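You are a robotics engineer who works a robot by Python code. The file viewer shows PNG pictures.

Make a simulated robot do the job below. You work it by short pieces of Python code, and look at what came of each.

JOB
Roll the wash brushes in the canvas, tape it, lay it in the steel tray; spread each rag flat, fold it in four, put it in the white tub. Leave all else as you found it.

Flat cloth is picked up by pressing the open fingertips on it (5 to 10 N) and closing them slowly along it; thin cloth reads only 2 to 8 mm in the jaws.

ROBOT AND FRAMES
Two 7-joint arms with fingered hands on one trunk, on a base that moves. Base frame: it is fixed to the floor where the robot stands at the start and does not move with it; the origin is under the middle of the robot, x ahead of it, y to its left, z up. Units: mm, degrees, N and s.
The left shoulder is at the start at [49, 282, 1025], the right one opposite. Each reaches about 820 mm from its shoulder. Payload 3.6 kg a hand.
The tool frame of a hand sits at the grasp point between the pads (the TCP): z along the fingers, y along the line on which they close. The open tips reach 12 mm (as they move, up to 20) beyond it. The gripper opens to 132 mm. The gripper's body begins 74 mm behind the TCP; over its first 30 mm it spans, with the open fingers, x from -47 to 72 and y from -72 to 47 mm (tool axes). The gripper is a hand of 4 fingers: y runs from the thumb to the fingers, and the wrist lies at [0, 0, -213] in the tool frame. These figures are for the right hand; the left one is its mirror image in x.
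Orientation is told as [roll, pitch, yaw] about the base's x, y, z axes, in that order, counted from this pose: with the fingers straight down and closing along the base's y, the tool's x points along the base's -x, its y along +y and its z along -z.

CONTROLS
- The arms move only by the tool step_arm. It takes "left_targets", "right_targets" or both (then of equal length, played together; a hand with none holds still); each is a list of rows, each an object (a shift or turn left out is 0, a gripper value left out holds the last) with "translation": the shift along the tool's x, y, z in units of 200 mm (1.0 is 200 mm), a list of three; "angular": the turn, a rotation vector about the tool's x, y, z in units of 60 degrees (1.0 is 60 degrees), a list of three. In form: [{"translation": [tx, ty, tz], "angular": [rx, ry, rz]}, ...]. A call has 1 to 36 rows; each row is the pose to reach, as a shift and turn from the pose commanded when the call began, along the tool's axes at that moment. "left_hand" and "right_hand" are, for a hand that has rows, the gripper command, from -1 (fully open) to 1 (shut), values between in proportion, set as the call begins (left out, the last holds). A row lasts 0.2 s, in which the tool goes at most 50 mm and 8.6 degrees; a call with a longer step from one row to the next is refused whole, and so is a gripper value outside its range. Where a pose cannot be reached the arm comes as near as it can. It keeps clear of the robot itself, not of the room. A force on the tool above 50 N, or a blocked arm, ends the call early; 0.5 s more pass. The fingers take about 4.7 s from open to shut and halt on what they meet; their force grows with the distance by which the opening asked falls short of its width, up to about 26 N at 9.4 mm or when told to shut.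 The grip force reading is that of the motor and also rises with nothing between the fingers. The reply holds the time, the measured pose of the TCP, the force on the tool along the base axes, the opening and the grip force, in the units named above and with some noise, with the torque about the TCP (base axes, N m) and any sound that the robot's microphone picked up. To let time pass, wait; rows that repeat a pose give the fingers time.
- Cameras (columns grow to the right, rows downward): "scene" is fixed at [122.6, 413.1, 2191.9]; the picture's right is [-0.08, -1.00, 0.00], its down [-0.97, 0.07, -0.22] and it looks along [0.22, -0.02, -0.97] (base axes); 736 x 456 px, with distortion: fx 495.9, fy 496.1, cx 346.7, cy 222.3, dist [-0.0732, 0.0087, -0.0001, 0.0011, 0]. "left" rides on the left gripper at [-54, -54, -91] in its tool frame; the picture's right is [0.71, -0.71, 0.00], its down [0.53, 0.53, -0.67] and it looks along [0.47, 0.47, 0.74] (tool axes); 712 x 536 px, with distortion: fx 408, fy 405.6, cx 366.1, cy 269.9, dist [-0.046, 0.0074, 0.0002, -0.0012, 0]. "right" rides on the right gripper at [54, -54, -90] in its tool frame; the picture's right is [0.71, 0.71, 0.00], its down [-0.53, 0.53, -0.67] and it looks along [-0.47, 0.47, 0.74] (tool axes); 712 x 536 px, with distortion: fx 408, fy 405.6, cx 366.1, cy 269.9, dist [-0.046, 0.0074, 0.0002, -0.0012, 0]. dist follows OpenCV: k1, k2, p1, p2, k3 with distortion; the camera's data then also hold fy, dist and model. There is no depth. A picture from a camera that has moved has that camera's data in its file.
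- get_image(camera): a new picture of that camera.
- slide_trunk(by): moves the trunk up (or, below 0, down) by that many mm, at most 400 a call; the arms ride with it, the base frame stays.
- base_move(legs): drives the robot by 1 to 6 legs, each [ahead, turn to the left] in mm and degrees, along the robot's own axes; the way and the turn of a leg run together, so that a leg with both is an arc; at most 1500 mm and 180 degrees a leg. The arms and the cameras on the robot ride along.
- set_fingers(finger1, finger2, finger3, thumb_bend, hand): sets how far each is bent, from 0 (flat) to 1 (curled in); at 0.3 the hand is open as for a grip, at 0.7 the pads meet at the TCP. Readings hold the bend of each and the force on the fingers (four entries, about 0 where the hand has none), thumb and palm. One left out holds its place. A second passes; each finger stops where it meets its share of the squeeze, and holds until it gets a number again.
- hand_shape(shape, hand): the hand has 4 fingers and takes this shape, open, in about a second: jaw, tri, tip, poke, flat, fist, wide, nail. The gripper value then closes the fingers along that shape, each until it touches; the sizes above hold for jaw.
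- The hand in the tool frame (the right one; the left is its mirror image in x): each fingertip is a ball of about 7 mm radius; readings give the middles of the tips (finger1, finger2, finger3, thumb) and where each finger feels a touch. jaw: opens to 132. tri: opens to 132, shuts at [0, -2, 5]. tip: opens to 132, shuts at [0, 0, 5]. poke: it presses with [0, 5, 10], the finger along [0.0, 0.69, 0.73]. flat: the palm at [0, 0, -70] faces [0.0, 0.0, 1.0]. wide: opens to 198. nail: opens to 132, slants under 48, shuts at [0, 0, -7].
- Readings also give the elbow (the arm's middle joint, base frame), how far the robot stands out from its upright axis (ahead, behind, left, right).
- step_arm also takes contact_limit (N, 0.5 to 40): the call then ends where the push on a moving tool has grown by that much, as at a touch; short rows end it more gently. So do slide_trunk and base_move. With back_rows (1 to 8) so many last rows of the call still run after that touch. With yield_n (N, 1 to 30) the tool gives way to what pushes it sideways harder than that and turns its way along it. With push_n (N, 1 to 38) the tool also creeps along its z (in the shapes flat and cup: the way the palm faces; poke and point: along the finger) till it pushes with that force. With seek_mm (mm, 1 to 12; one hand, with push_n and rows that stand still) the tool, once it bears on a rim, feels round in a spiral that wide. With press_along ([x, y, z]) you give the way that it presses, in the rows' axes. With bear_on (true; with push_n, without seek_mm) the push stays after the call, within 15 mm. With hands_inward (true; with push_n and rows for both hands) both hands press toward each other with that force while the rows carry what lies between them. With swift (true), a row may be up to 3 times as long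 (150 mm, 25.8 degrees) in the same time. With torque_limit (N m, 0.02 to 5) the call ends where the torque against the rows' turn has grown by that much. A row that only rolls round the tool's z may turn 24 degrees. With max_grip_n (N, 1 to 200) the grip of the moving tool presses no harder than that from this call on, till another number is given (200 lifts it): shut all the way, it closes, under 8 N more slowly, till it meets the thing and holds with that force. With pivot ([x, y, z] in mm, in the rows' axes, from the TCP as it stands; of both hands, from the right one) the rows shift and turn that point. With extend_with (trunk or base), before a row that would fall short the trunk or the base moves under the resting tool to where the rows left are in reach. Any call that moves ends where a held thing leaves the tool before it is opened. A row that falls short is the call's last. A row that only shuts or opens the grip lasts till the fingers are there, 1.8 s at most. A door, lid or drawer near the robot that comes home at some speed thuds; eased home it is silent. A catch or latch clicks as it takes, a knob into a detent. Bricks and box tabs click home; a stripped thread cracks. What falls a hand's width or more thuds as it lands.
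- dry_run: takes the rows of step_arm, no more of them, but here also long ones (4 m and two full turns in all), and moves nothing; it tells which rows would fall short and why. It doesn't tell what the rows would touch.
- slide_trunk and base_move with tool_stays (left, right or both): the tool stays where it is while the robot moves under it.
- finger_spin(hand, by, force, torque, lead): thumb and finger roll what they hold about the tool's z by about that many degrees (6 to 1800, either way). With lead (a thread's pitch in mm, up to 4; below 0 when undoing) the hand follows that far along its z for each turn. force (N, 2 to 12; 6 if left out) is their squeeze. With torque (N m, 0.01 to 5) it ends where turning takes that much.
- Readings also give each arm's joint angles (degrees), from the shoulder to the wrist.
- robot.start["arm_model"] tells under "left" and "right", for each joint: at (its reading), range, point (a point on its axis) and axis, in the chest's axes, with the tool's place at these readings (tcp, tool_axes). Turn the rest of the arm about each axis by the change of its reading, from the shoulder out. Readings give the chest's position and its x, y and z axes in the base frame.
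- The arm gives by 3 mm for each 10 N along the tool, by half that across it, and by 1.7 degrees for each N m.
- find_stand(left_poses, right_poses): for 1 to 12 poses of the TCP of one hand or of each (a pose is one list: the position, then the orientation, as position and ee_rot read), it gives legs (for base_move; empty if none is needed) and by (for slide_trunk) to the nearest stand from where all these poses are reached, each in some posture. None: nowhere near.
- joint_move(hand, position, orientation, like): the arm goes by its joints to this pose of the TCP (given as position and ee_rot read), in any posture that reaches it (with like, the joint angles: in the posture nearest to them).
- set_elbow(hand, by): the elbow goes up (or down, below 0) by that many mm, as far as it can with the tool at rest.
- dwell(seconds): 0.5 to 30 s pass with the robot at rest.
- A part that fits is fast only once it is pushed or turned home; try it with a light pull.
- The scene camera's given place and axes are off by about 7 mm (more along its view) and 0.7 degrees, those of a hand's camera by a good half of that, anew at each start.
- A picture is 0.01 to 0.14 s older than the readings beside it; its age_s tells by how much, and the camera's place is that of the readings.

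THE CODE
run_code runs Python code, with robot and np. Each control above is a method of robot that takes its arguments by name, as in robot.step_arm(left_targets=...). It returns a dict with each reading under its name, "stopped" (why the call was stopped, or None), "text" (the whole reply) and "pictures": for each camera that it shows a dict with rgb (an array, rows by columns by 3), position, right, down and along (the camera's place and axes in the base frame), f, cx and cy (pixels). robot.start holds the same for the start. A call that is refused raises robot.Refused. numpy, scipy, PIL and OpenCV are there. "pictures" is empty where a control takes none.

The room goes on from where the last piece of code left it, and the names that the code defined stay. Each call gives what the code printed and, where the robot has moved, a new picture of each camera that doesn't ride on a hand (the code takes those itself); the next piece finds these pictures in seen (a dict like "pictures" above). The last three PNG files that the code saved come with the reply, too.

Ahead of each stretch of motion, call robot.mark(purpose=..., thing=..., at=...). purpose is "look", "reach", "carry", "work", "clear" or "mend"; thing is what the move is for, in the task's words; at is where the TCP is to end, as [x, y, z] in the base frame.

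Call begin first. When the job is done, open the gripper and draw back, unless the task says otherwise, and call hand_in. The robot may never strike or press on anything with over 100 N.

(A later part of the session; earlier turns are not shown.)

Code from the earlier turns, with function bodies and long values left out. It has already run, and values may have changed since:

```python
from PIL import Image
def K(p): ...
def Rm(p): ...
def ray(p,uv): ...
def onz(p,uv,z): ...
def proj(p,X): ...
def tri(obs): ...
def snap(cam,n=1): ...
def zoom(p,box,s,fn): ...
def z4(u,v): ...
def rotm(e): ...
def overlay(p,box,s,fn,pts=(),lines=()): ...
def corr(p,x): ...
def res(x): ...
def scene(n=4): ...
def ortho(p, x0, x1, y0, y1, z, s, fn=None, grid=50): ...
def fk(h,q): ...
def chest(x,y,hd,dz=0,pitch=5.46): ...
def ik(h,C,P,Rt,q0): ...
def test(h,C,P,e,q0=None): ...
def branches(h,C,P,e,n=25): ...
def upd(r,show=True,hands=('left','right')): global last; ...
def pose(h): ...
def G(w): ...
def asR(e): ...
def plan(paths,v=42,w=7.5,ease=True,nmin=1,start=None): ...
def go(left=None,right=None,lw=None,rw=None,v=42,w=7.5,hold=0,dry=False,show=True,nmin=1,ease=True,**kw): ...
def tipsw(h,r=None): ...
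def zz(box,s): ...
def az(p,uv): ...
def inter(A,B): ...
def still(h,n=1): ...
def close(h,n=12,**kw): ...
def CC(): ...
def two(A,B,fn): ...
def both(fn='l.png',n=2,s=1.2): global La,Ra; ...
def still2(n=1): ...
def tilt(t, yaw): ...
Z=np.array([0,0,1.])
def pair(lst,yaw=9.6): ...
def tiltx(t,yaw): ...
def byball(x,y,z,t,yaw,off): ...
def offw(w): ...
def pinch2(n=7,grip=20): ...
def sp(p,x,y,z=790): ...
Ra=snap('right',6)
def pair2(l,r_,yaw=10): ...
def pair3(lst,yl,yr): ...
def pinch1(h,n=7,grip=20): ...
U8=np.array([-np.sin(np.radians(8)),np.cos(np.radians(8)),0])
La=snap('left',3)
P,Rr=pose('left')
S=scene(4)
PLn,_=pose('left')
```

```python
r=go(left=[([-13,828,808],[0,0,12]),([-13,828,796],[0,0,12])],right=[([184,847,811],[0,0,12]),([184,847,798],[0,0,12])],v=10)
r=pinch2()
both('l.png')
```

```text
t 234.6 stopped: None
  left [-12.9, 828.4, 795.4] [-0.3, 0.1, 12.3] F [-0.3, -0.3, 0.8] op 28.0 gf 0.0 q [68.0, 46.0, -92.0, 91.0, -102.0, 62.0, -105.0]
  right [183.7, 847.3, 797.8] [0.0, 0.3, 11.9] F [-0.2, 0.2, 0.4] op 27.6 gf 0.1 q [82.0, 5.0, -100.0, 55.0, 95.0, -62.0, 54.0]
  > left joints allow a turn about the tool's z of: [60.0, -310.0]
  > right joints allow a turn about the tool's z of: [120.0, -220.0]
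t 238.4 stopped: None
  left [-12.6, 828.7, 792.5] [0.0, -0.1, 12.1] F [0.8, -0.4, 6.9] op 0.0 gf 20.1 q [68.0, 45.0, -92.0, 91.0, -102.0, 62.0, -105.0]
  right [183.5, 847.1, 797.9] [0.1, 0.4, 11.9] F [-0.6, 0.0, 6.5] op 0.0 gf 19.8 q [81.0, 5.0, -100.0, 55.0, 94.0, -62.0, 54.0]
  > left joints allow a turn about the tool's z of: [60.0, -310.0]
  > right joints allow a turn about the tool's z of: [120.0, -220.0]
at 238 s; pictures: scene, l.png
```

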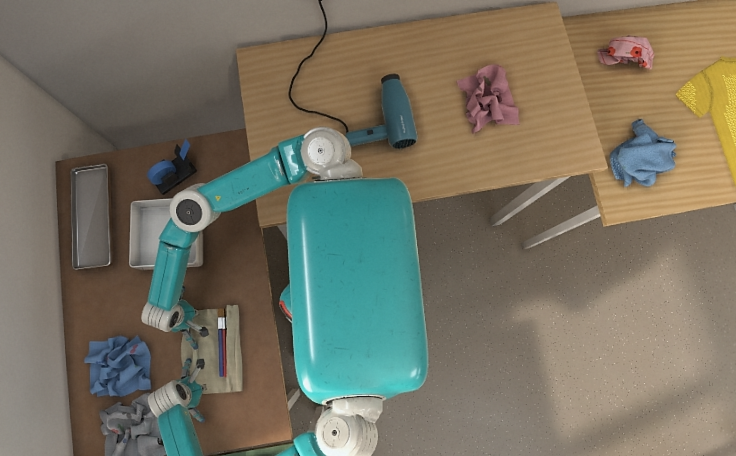

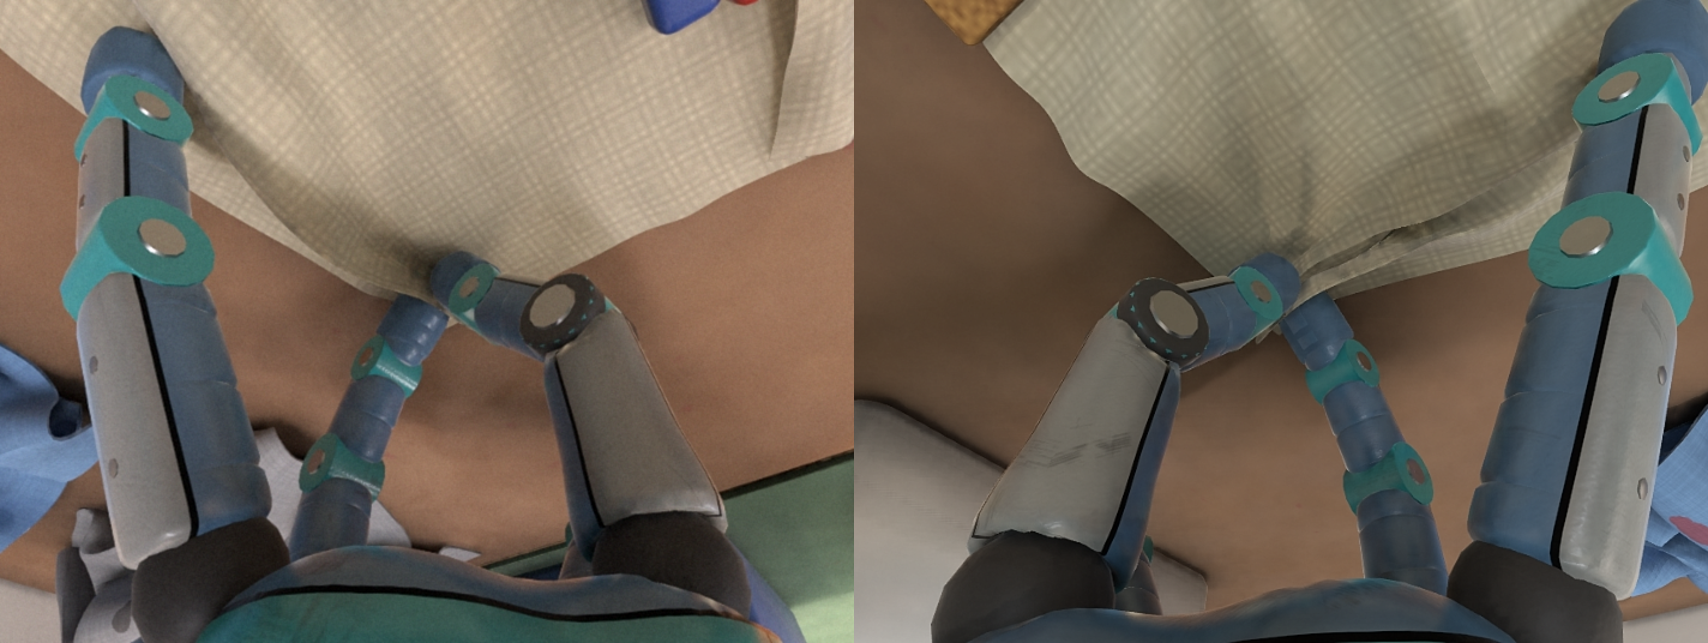

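```python
S=scene(4); ortho(S,-100,300,640,940,785,3,'s.png',grid=20)
```

```text
at 238 s; pictures: s.png
```

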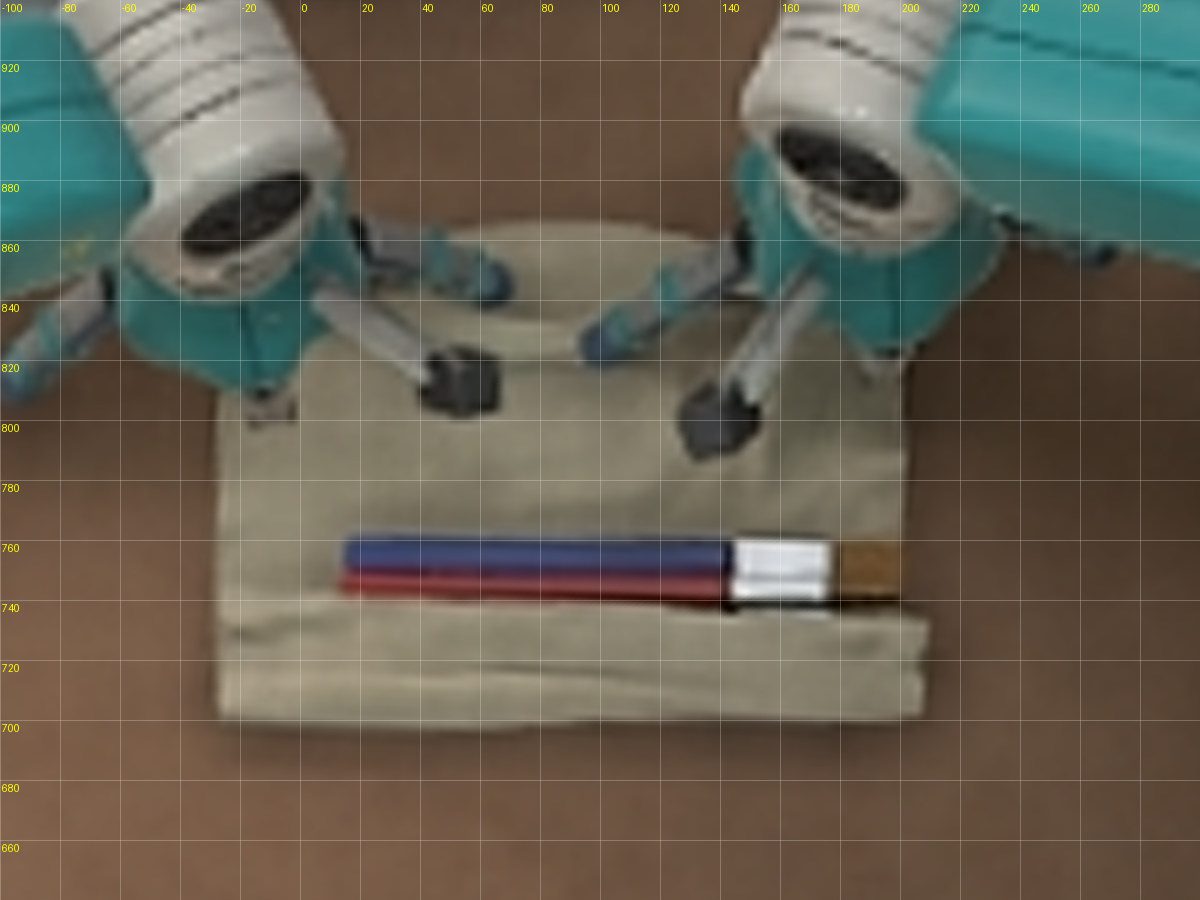

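```python
Lw=[([-14,813,829],tiltx(-2,12)),([-16,787,848],tiltx(-7,11)),([-16,756,852],tiltx(-14,10)),([-16,727,842],tiltx(-21,9)),([-16,708,823],tiltx(-27,8)),([-16,701,809],tiltx(-30,8))]
Rw=[([187,829,841],tiltx(-2,12)),([191,799,865],tiltx(-7,11)),([192,760,870],tiltx(-14,10)),([192,724,857],tiltx(-21,9)),([192,701,833],tiltx(-27,8)),([192,694,813],tiltx(-30,8))]
r=go(left=Lw,right=Rw,v=16,dry=True)
```

```text
rows 15 every row is in reach
left fingertips at the last pose, as now bent (base frame): [[61.0, 713.0, 804.0], [-17.0, 709.0, 804.0], [-96.0, 691.0, 805.0], [-16.0, 699.0, 798.0]]
right fingertips at the last pose, as now bent (base frame): [[108.0, 681.0, 810.0], [192.0, 702.0, 807.0], [272.0, 706.0, 808.0], [193.0, 692.0, 802.0]]
at 238 s; pictures: scene
```

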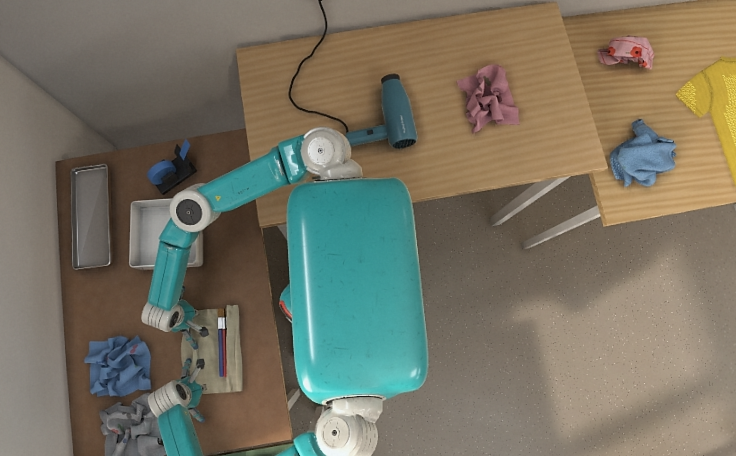

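```python
robot.mark(purpose='work',thing='canvas: wrap it over the wash brushes',at=[-16,701,809])
r=go(left=Lw[:4],right=Rw[:4],v=16)
both('l.png')
S=scene(4); ortho(S,-100,300,620,900,790,3,'s.png',grid=20)
```

```text
t 241.3 stopped: None
  left [-16.3, 726.8, 839.3] [20.9, -0.1, 8.8] F [2.5, -0.2, 0.2] op 0.0 gf 20.2 q [65.0, 54.0, -98.0, 131.0, -144.0, 76.0, -68.0]
  right [191.5, 723.6, 853.7] [21.1, 0.1, 9.1] F [-1.9, 0.4, -0.1] op 0.0 gf 20.5 q [94.0, 12.0, -109.0, 109.0, 56.0, -64.0, 120.0]
  > left joints allow a turn about the tool's z of: [150.0, -290.0]
  > right joints allow a turn about the tool's z of: [120.0, -70.0]
at 241 s; pictures: scene, l.png, s.png
```

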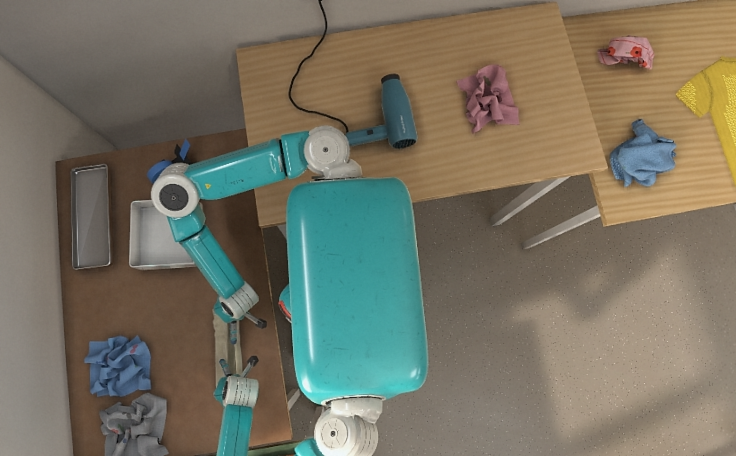

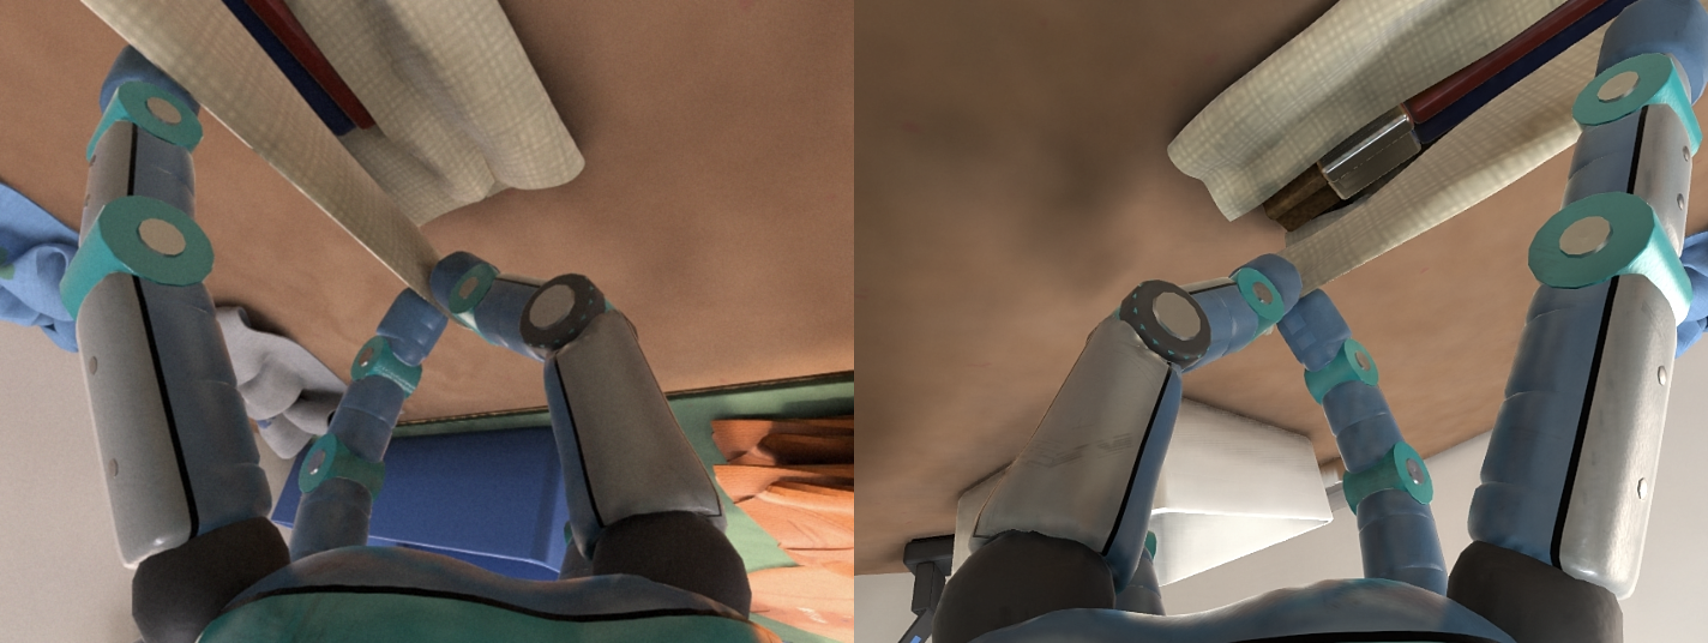

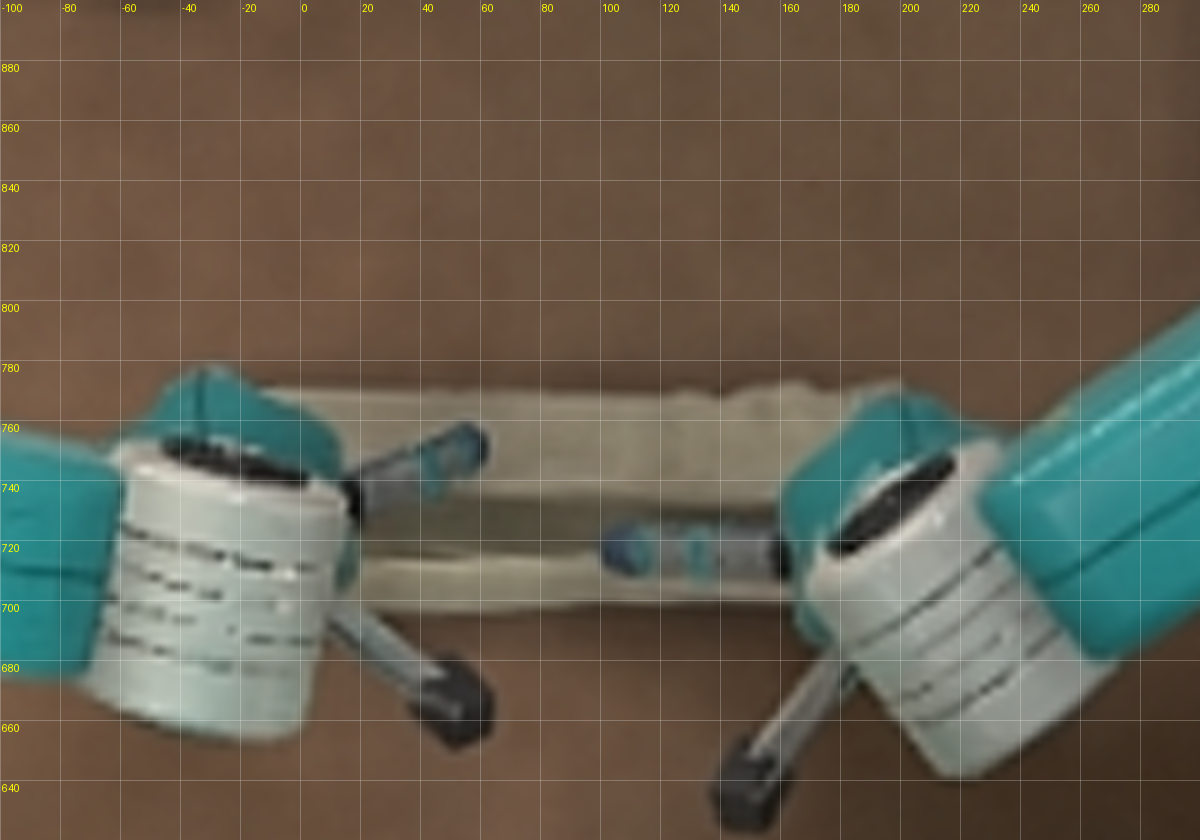

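```python
Lw2=[([-15,706,824],tiltx(-27,8)),([-15,695,810],tiltx(-30,8))]
Rw2=[([191,699,834],tiltx(-27,8)),([191,688,814],tiltx(-30,8))]
r=go(left=Lw2,right=Rw2,v=12)
both('l.png')
S=scene(4); ortho(S,-100,300,620,900,790,3,'s.png',grid=20)
```

```text
t 243.2 stopped: None
  left [-14.8, 694.6, 809.6] [29.7, 0.0, 8.2] F [1.2, -0.5, 0.2] op 0.0 gf 19.6 q [62.0, 48.0, -109.0, 133.0, -164.0, 84.0, -55.0]
  right [192.0, 688.1, 814.1] [30.0, -0.3, 8.1] F [-0.2, 0.5, -0.6] op 0.0 gf 20.3 q [88.0, 4.0, -115.0, 110.0, 41.0, -75.0, 135.0]
  > left joints allow a turn about the tool's z of: [160.0, -230.0]
  > right joints allow a turn about the tool's z of: [130.0, -30.0]
at 243 s; pictures: scene, l.png, s.png
```

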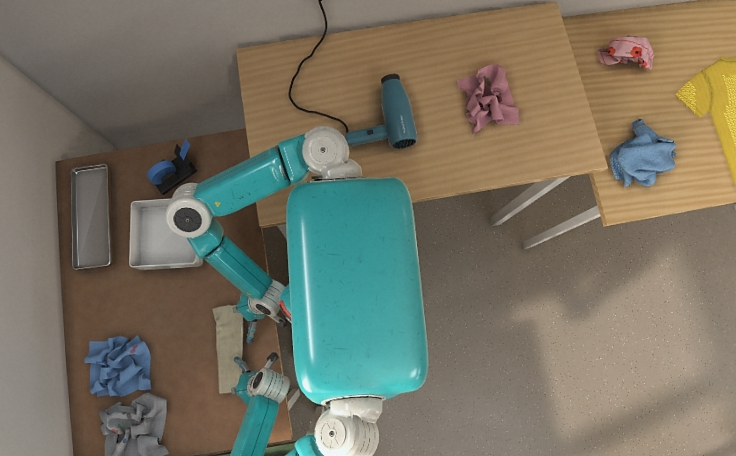

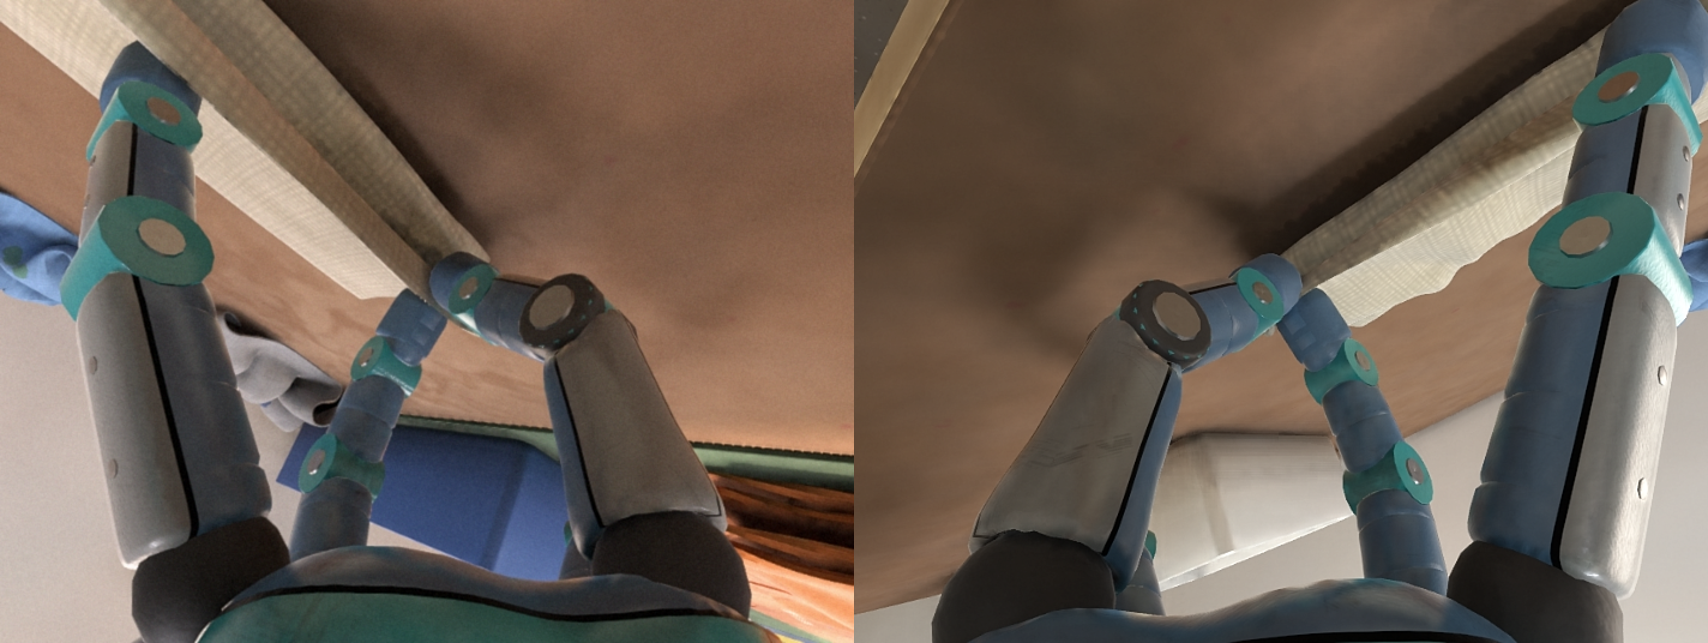

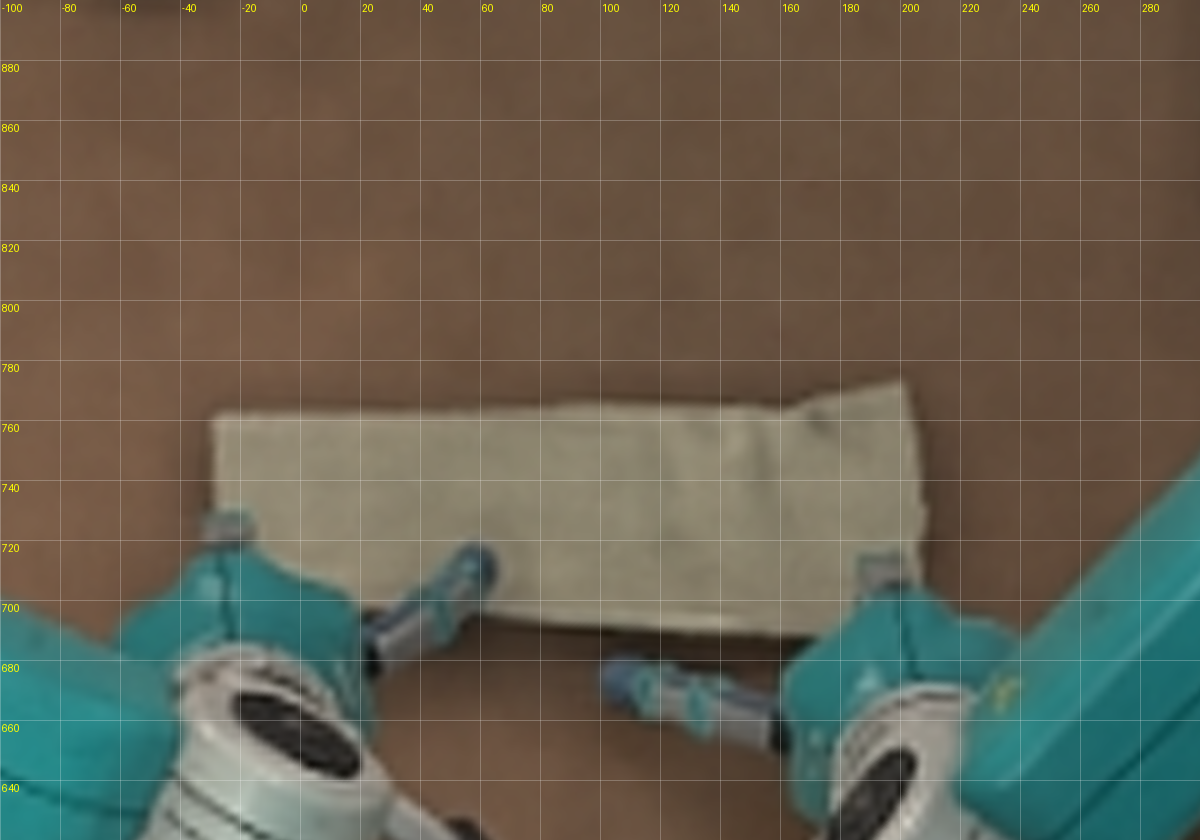

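```python
r=go(left=[([-14,691,805],tiltx(-26,8))],right=[([190,680,808],tiltx(-26,8))],v=8)
robot.mark(purpose='clear',thing='canvas: let go of the edge',at=[-14,691,805])
r=upd(robot.step_arm(**still2(2),left_hand=G(22),right_hand=G(22)))
both('l.png')
S=scene(4); ortho(S,-100,300,620,900,790,3,'s.png',grid=20)
print(tipsw('left'));print(tipsw('right'))
```

```text
t 244.0 stopped: None
  left [-14.2, 691.5, 805.3] [26.3, 0.0, 8.3] F [0.1, -0.4, 0.0] op 0.0 gf 19.9 q [62.0, 49.0, -109.0, 133.0, -160.0, 81.0, -56.0]
  right [190.1, 679.6, 808.1] [25.9, -0.1, 7.9] F [0.4, 0.5, -0.4] op 0.0 gf 20.0 q [87.0, 4.0, -114.0, 109.0, 44.0, -72.0, 133.0]
  > left joints allow a turn about the tool's z of: [160.0, -250.0]
  > right joints allow a turn about the tool's z of: [130.0, -30.0]
t 245.2 stopped: None
  left [-14.0, 691.4, 805.3] [26.3, 0.0, 8.2] F [-0.1, -0.4, 0.1] op 22.8 gf 0.0 q [62.0, 49.0, -109.0, 133.0, -160.0, 81.0, -56.0]
  right [189.9, 680.5, 807.4] [25.9, 0.0, 7.9] F [0.6, 0.5, -0.4] op 22.4 gf 0.0 q [87.0, 4.0, -114.0, 109.0, 44.0, -72.0, 133.0]
  > left joints allow a turn about the tool's z of: [160.0, -250.0]
  > right joints allow a turn about the tool's z of: [130.0, -30.0]
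[array([ 81.5, 701.4, 813.7]), array([-17. , 709.7, 808.8]), array([-108. ,  673.6,  812.8]), array([-11.7, 677. , 792.6])]
[array([102.1, 666.4, 810.5]), array([187.8, 698.5, 810.5]), array([285.3, 689.7, 815.1]), array([192.7, 666.7, 794.7])]
at 245 s; pictures: scene, l.png, s.png
```

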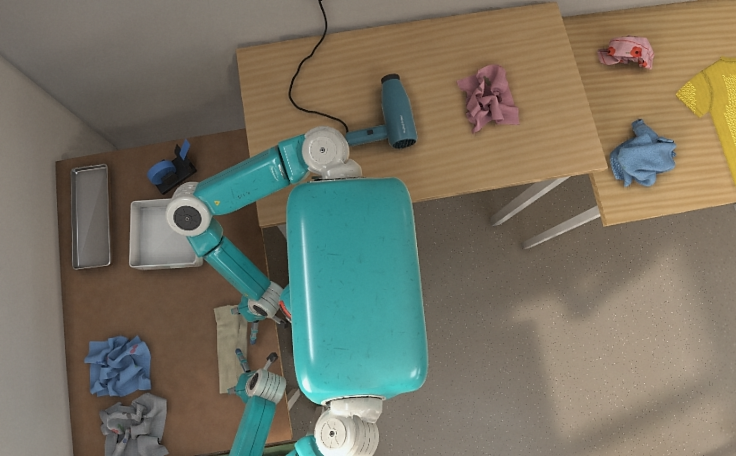

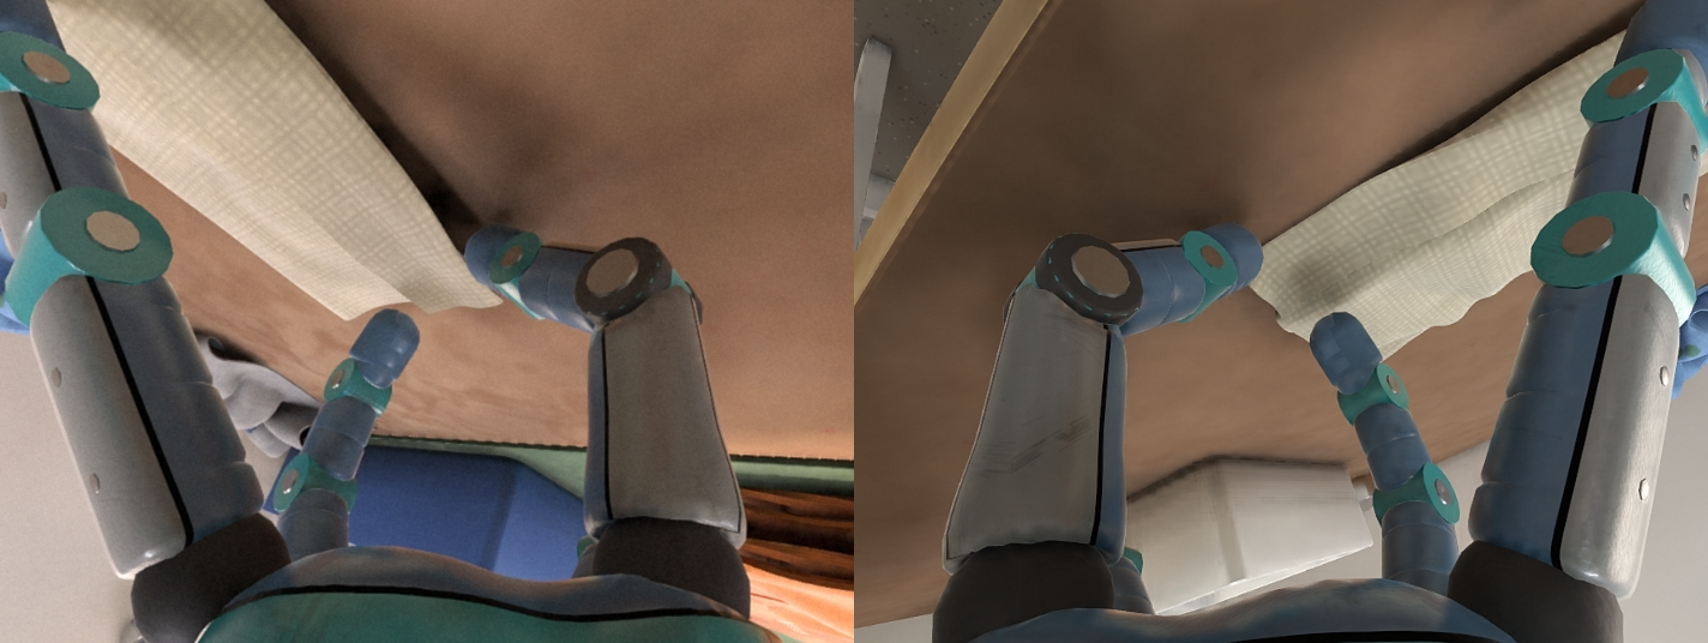

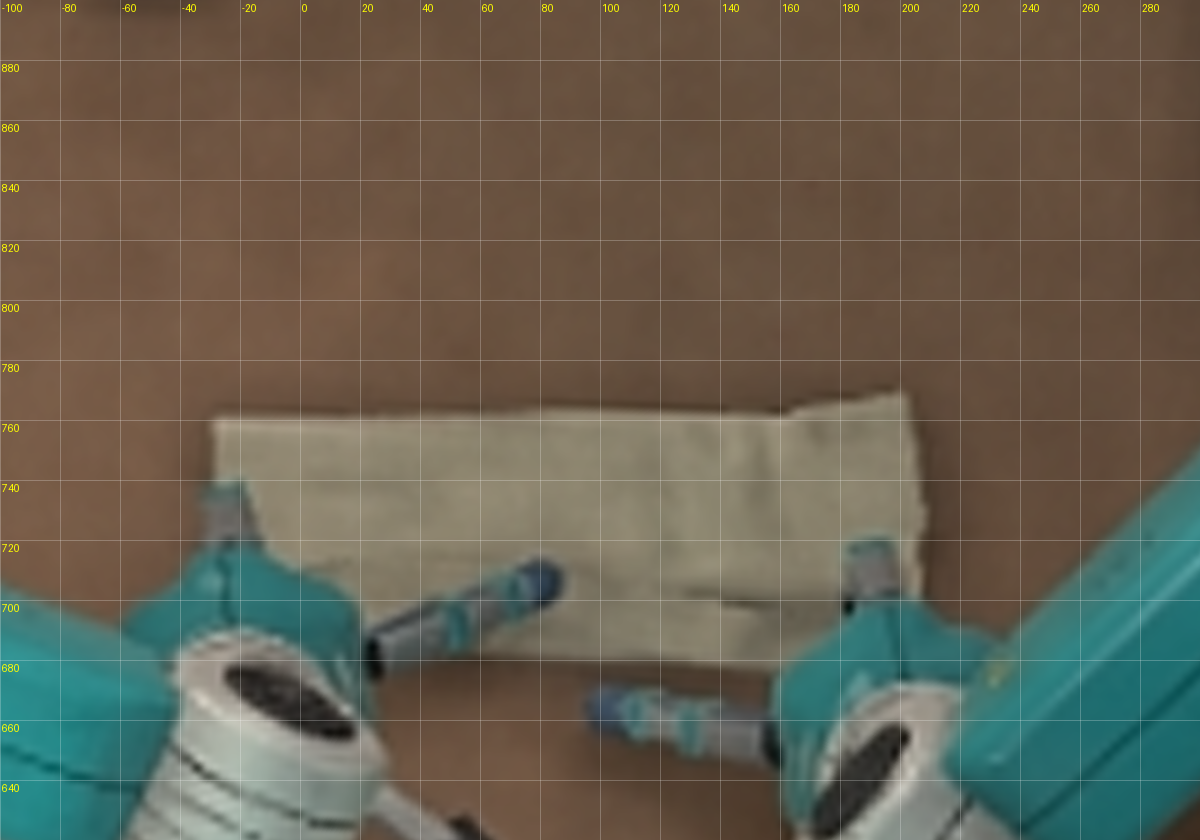

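```python
two(Image.fromarray(La['rgb']).crop((60,0,460,300)).resize((1000,750),Image.BICUBIC),Image.fromarray(Ra['rgb']).crop((300,20,700,320)).resize((1000,750),Image.BICUBIC),'l.png')
two(ortho(La,-60,100,640,800,784,5,grid=20),ortho(Ra,80,240,640,800,787,5,grid=20),'o.png')
```

```text
at 245 s; pictures: l.png, o.png
```

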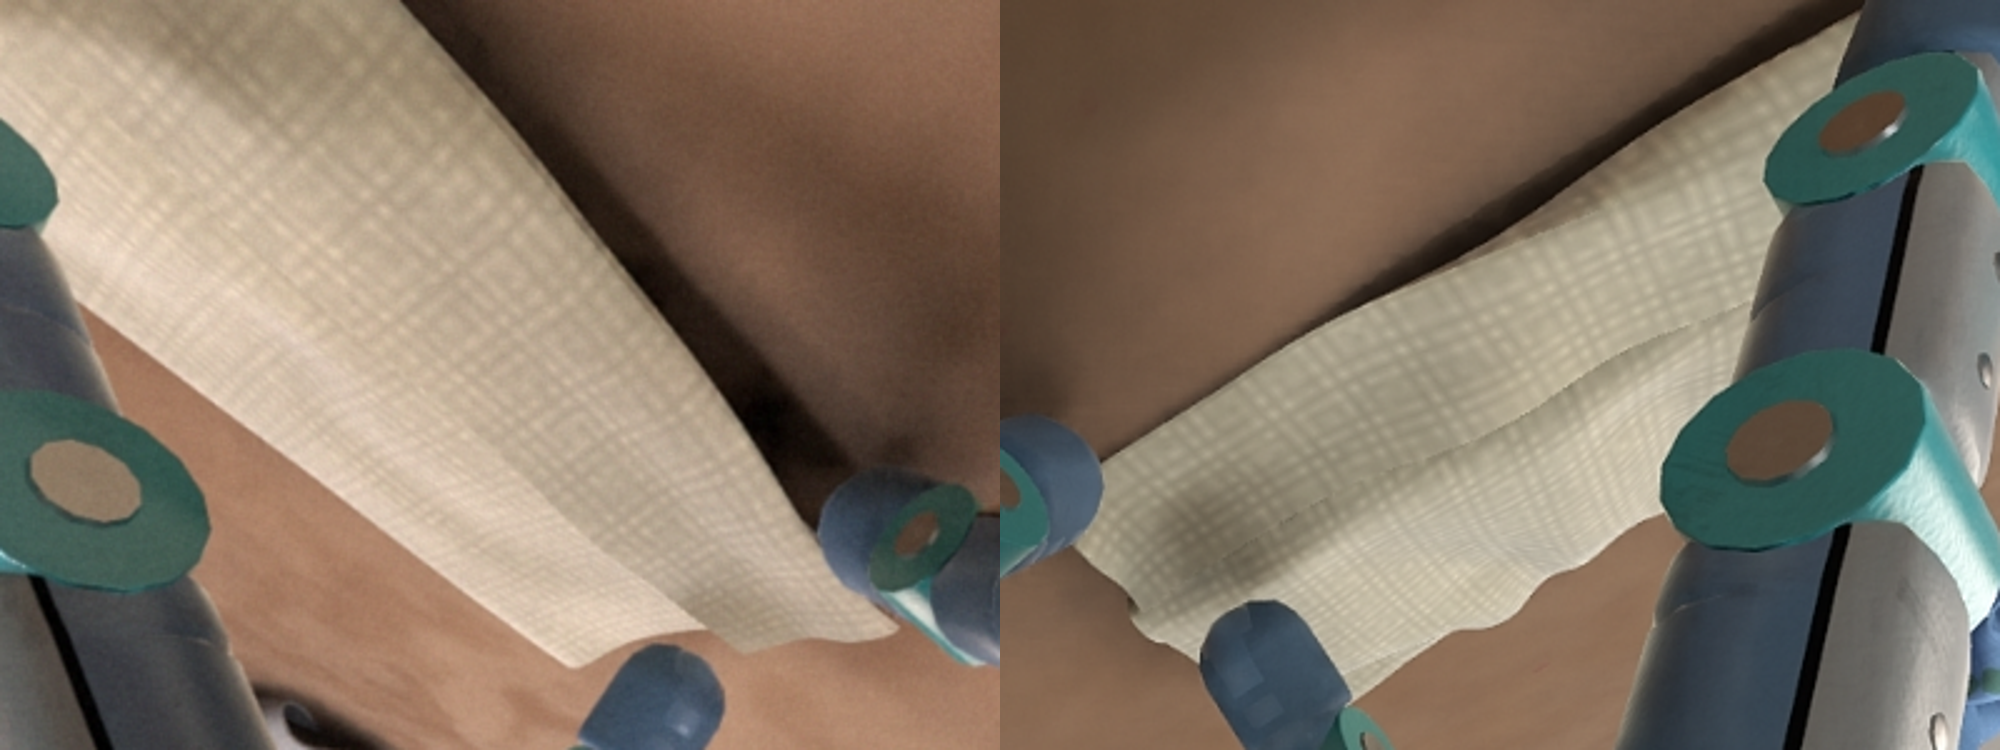

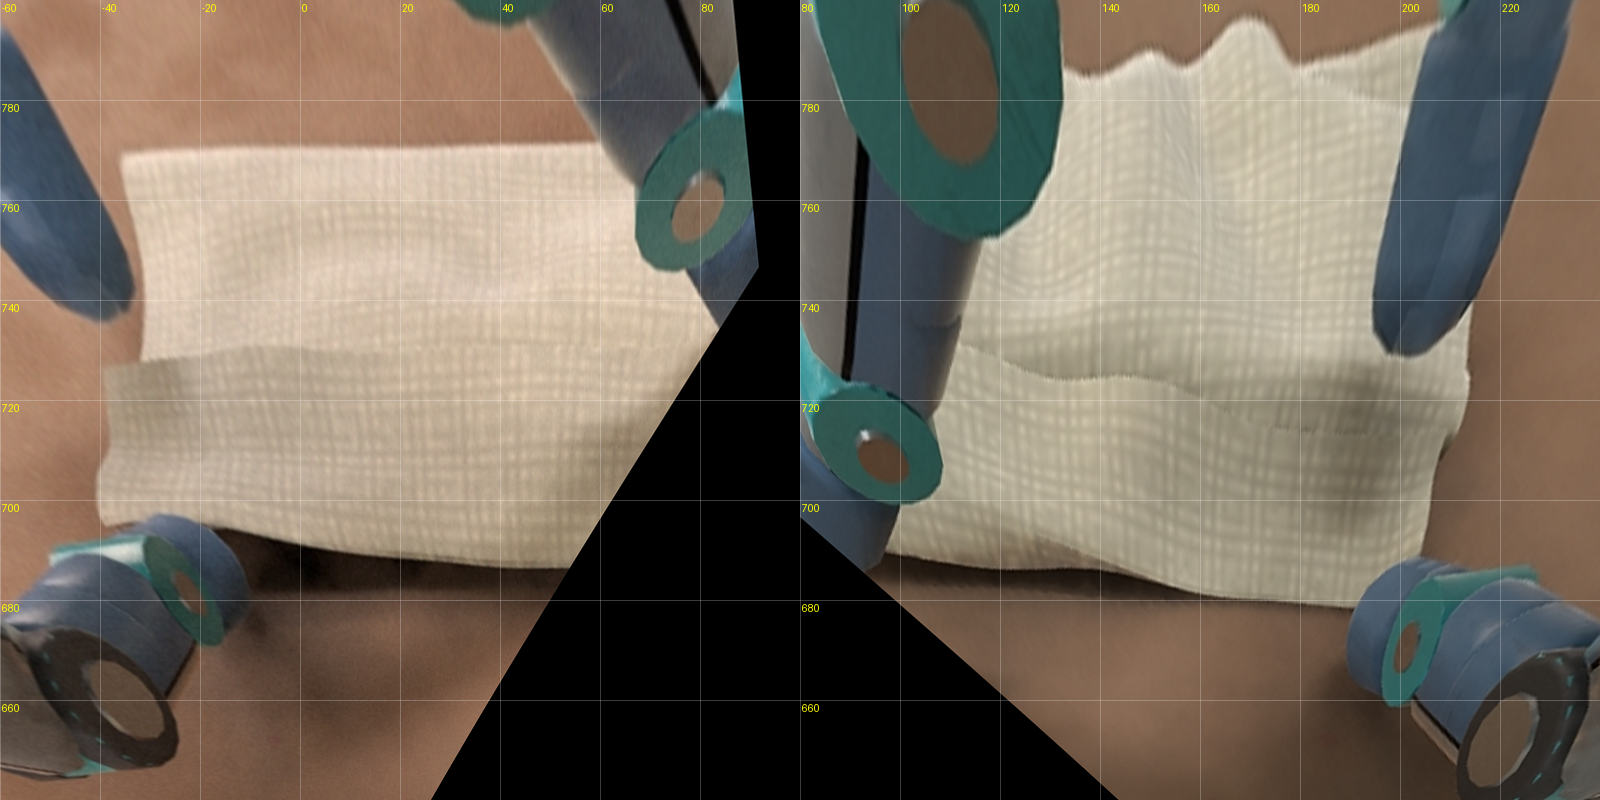

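```python
L1,R1=La,Ra
robot.mark(purpose='work',thing='canvas: stroke the folded hem open',at=[-10,650,795])
r=go(left=[([-10,696,818],tiltx(-10,8)),([-8,698,819],tiltx(6,8))],right=[([188,686,821],tiltx(-10,8)),([187,690,822],tiltx(6,8))],v=12)
both('l.png')
two(Image.fromarray(La['rgb']).crop((100,0,500,300)).resize((1000,750),Image.BICUBIC),Image.fromarray(Ra['rgb']).crop((250,0,650,300)).resize((1000,750),Image.BICUBIC),'z.png')
S=scene(4); ortho(S,-100,300,620,900,790,3,'s.png',grid=20)
print(tipsw('left'));print(tipsw('right'))
```

```text
t 246.8 stopped: None
  left [-8.0, 698.6, 819.1] [-5.9, 0.2, 7.6] F [-0.1, -0.1, 0.4] op 22.4 gf 0.0 q [73.0, 53.0, -103.0, 118.0, -106.0, 60.0, -89.0]
  right [186.6, 689.5, 821.9] [-6.2, 0.1, 7.9] F [-0.3, 0.1, 0.0] op 22.4 gf 0.1 q [86.0, 12.0, -103.0, 93.0, 89.0, -60.0, 89.0]
  > left joints allow a turn about the tool's z of: [90.0, -270.0]
  > right joints allow a turn about the tool's z of: [80.0, -260.0]
[array([ 87. , 712.6, 827.9]), array([-10.7, 716. , 812.2]), array([-102.8,  686.4,  828. ]), array([ -5.3, 679.7, 816.1])]
[array([ 98.6, 677.3, 825.7]), array([184.6, 706.4, 814.9]), array([281.4, 703.4, 830.4]), array([190.1, 671.1, 818.6])]
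at 247 s; pictures: scene, l.png, z.png, s.png
```

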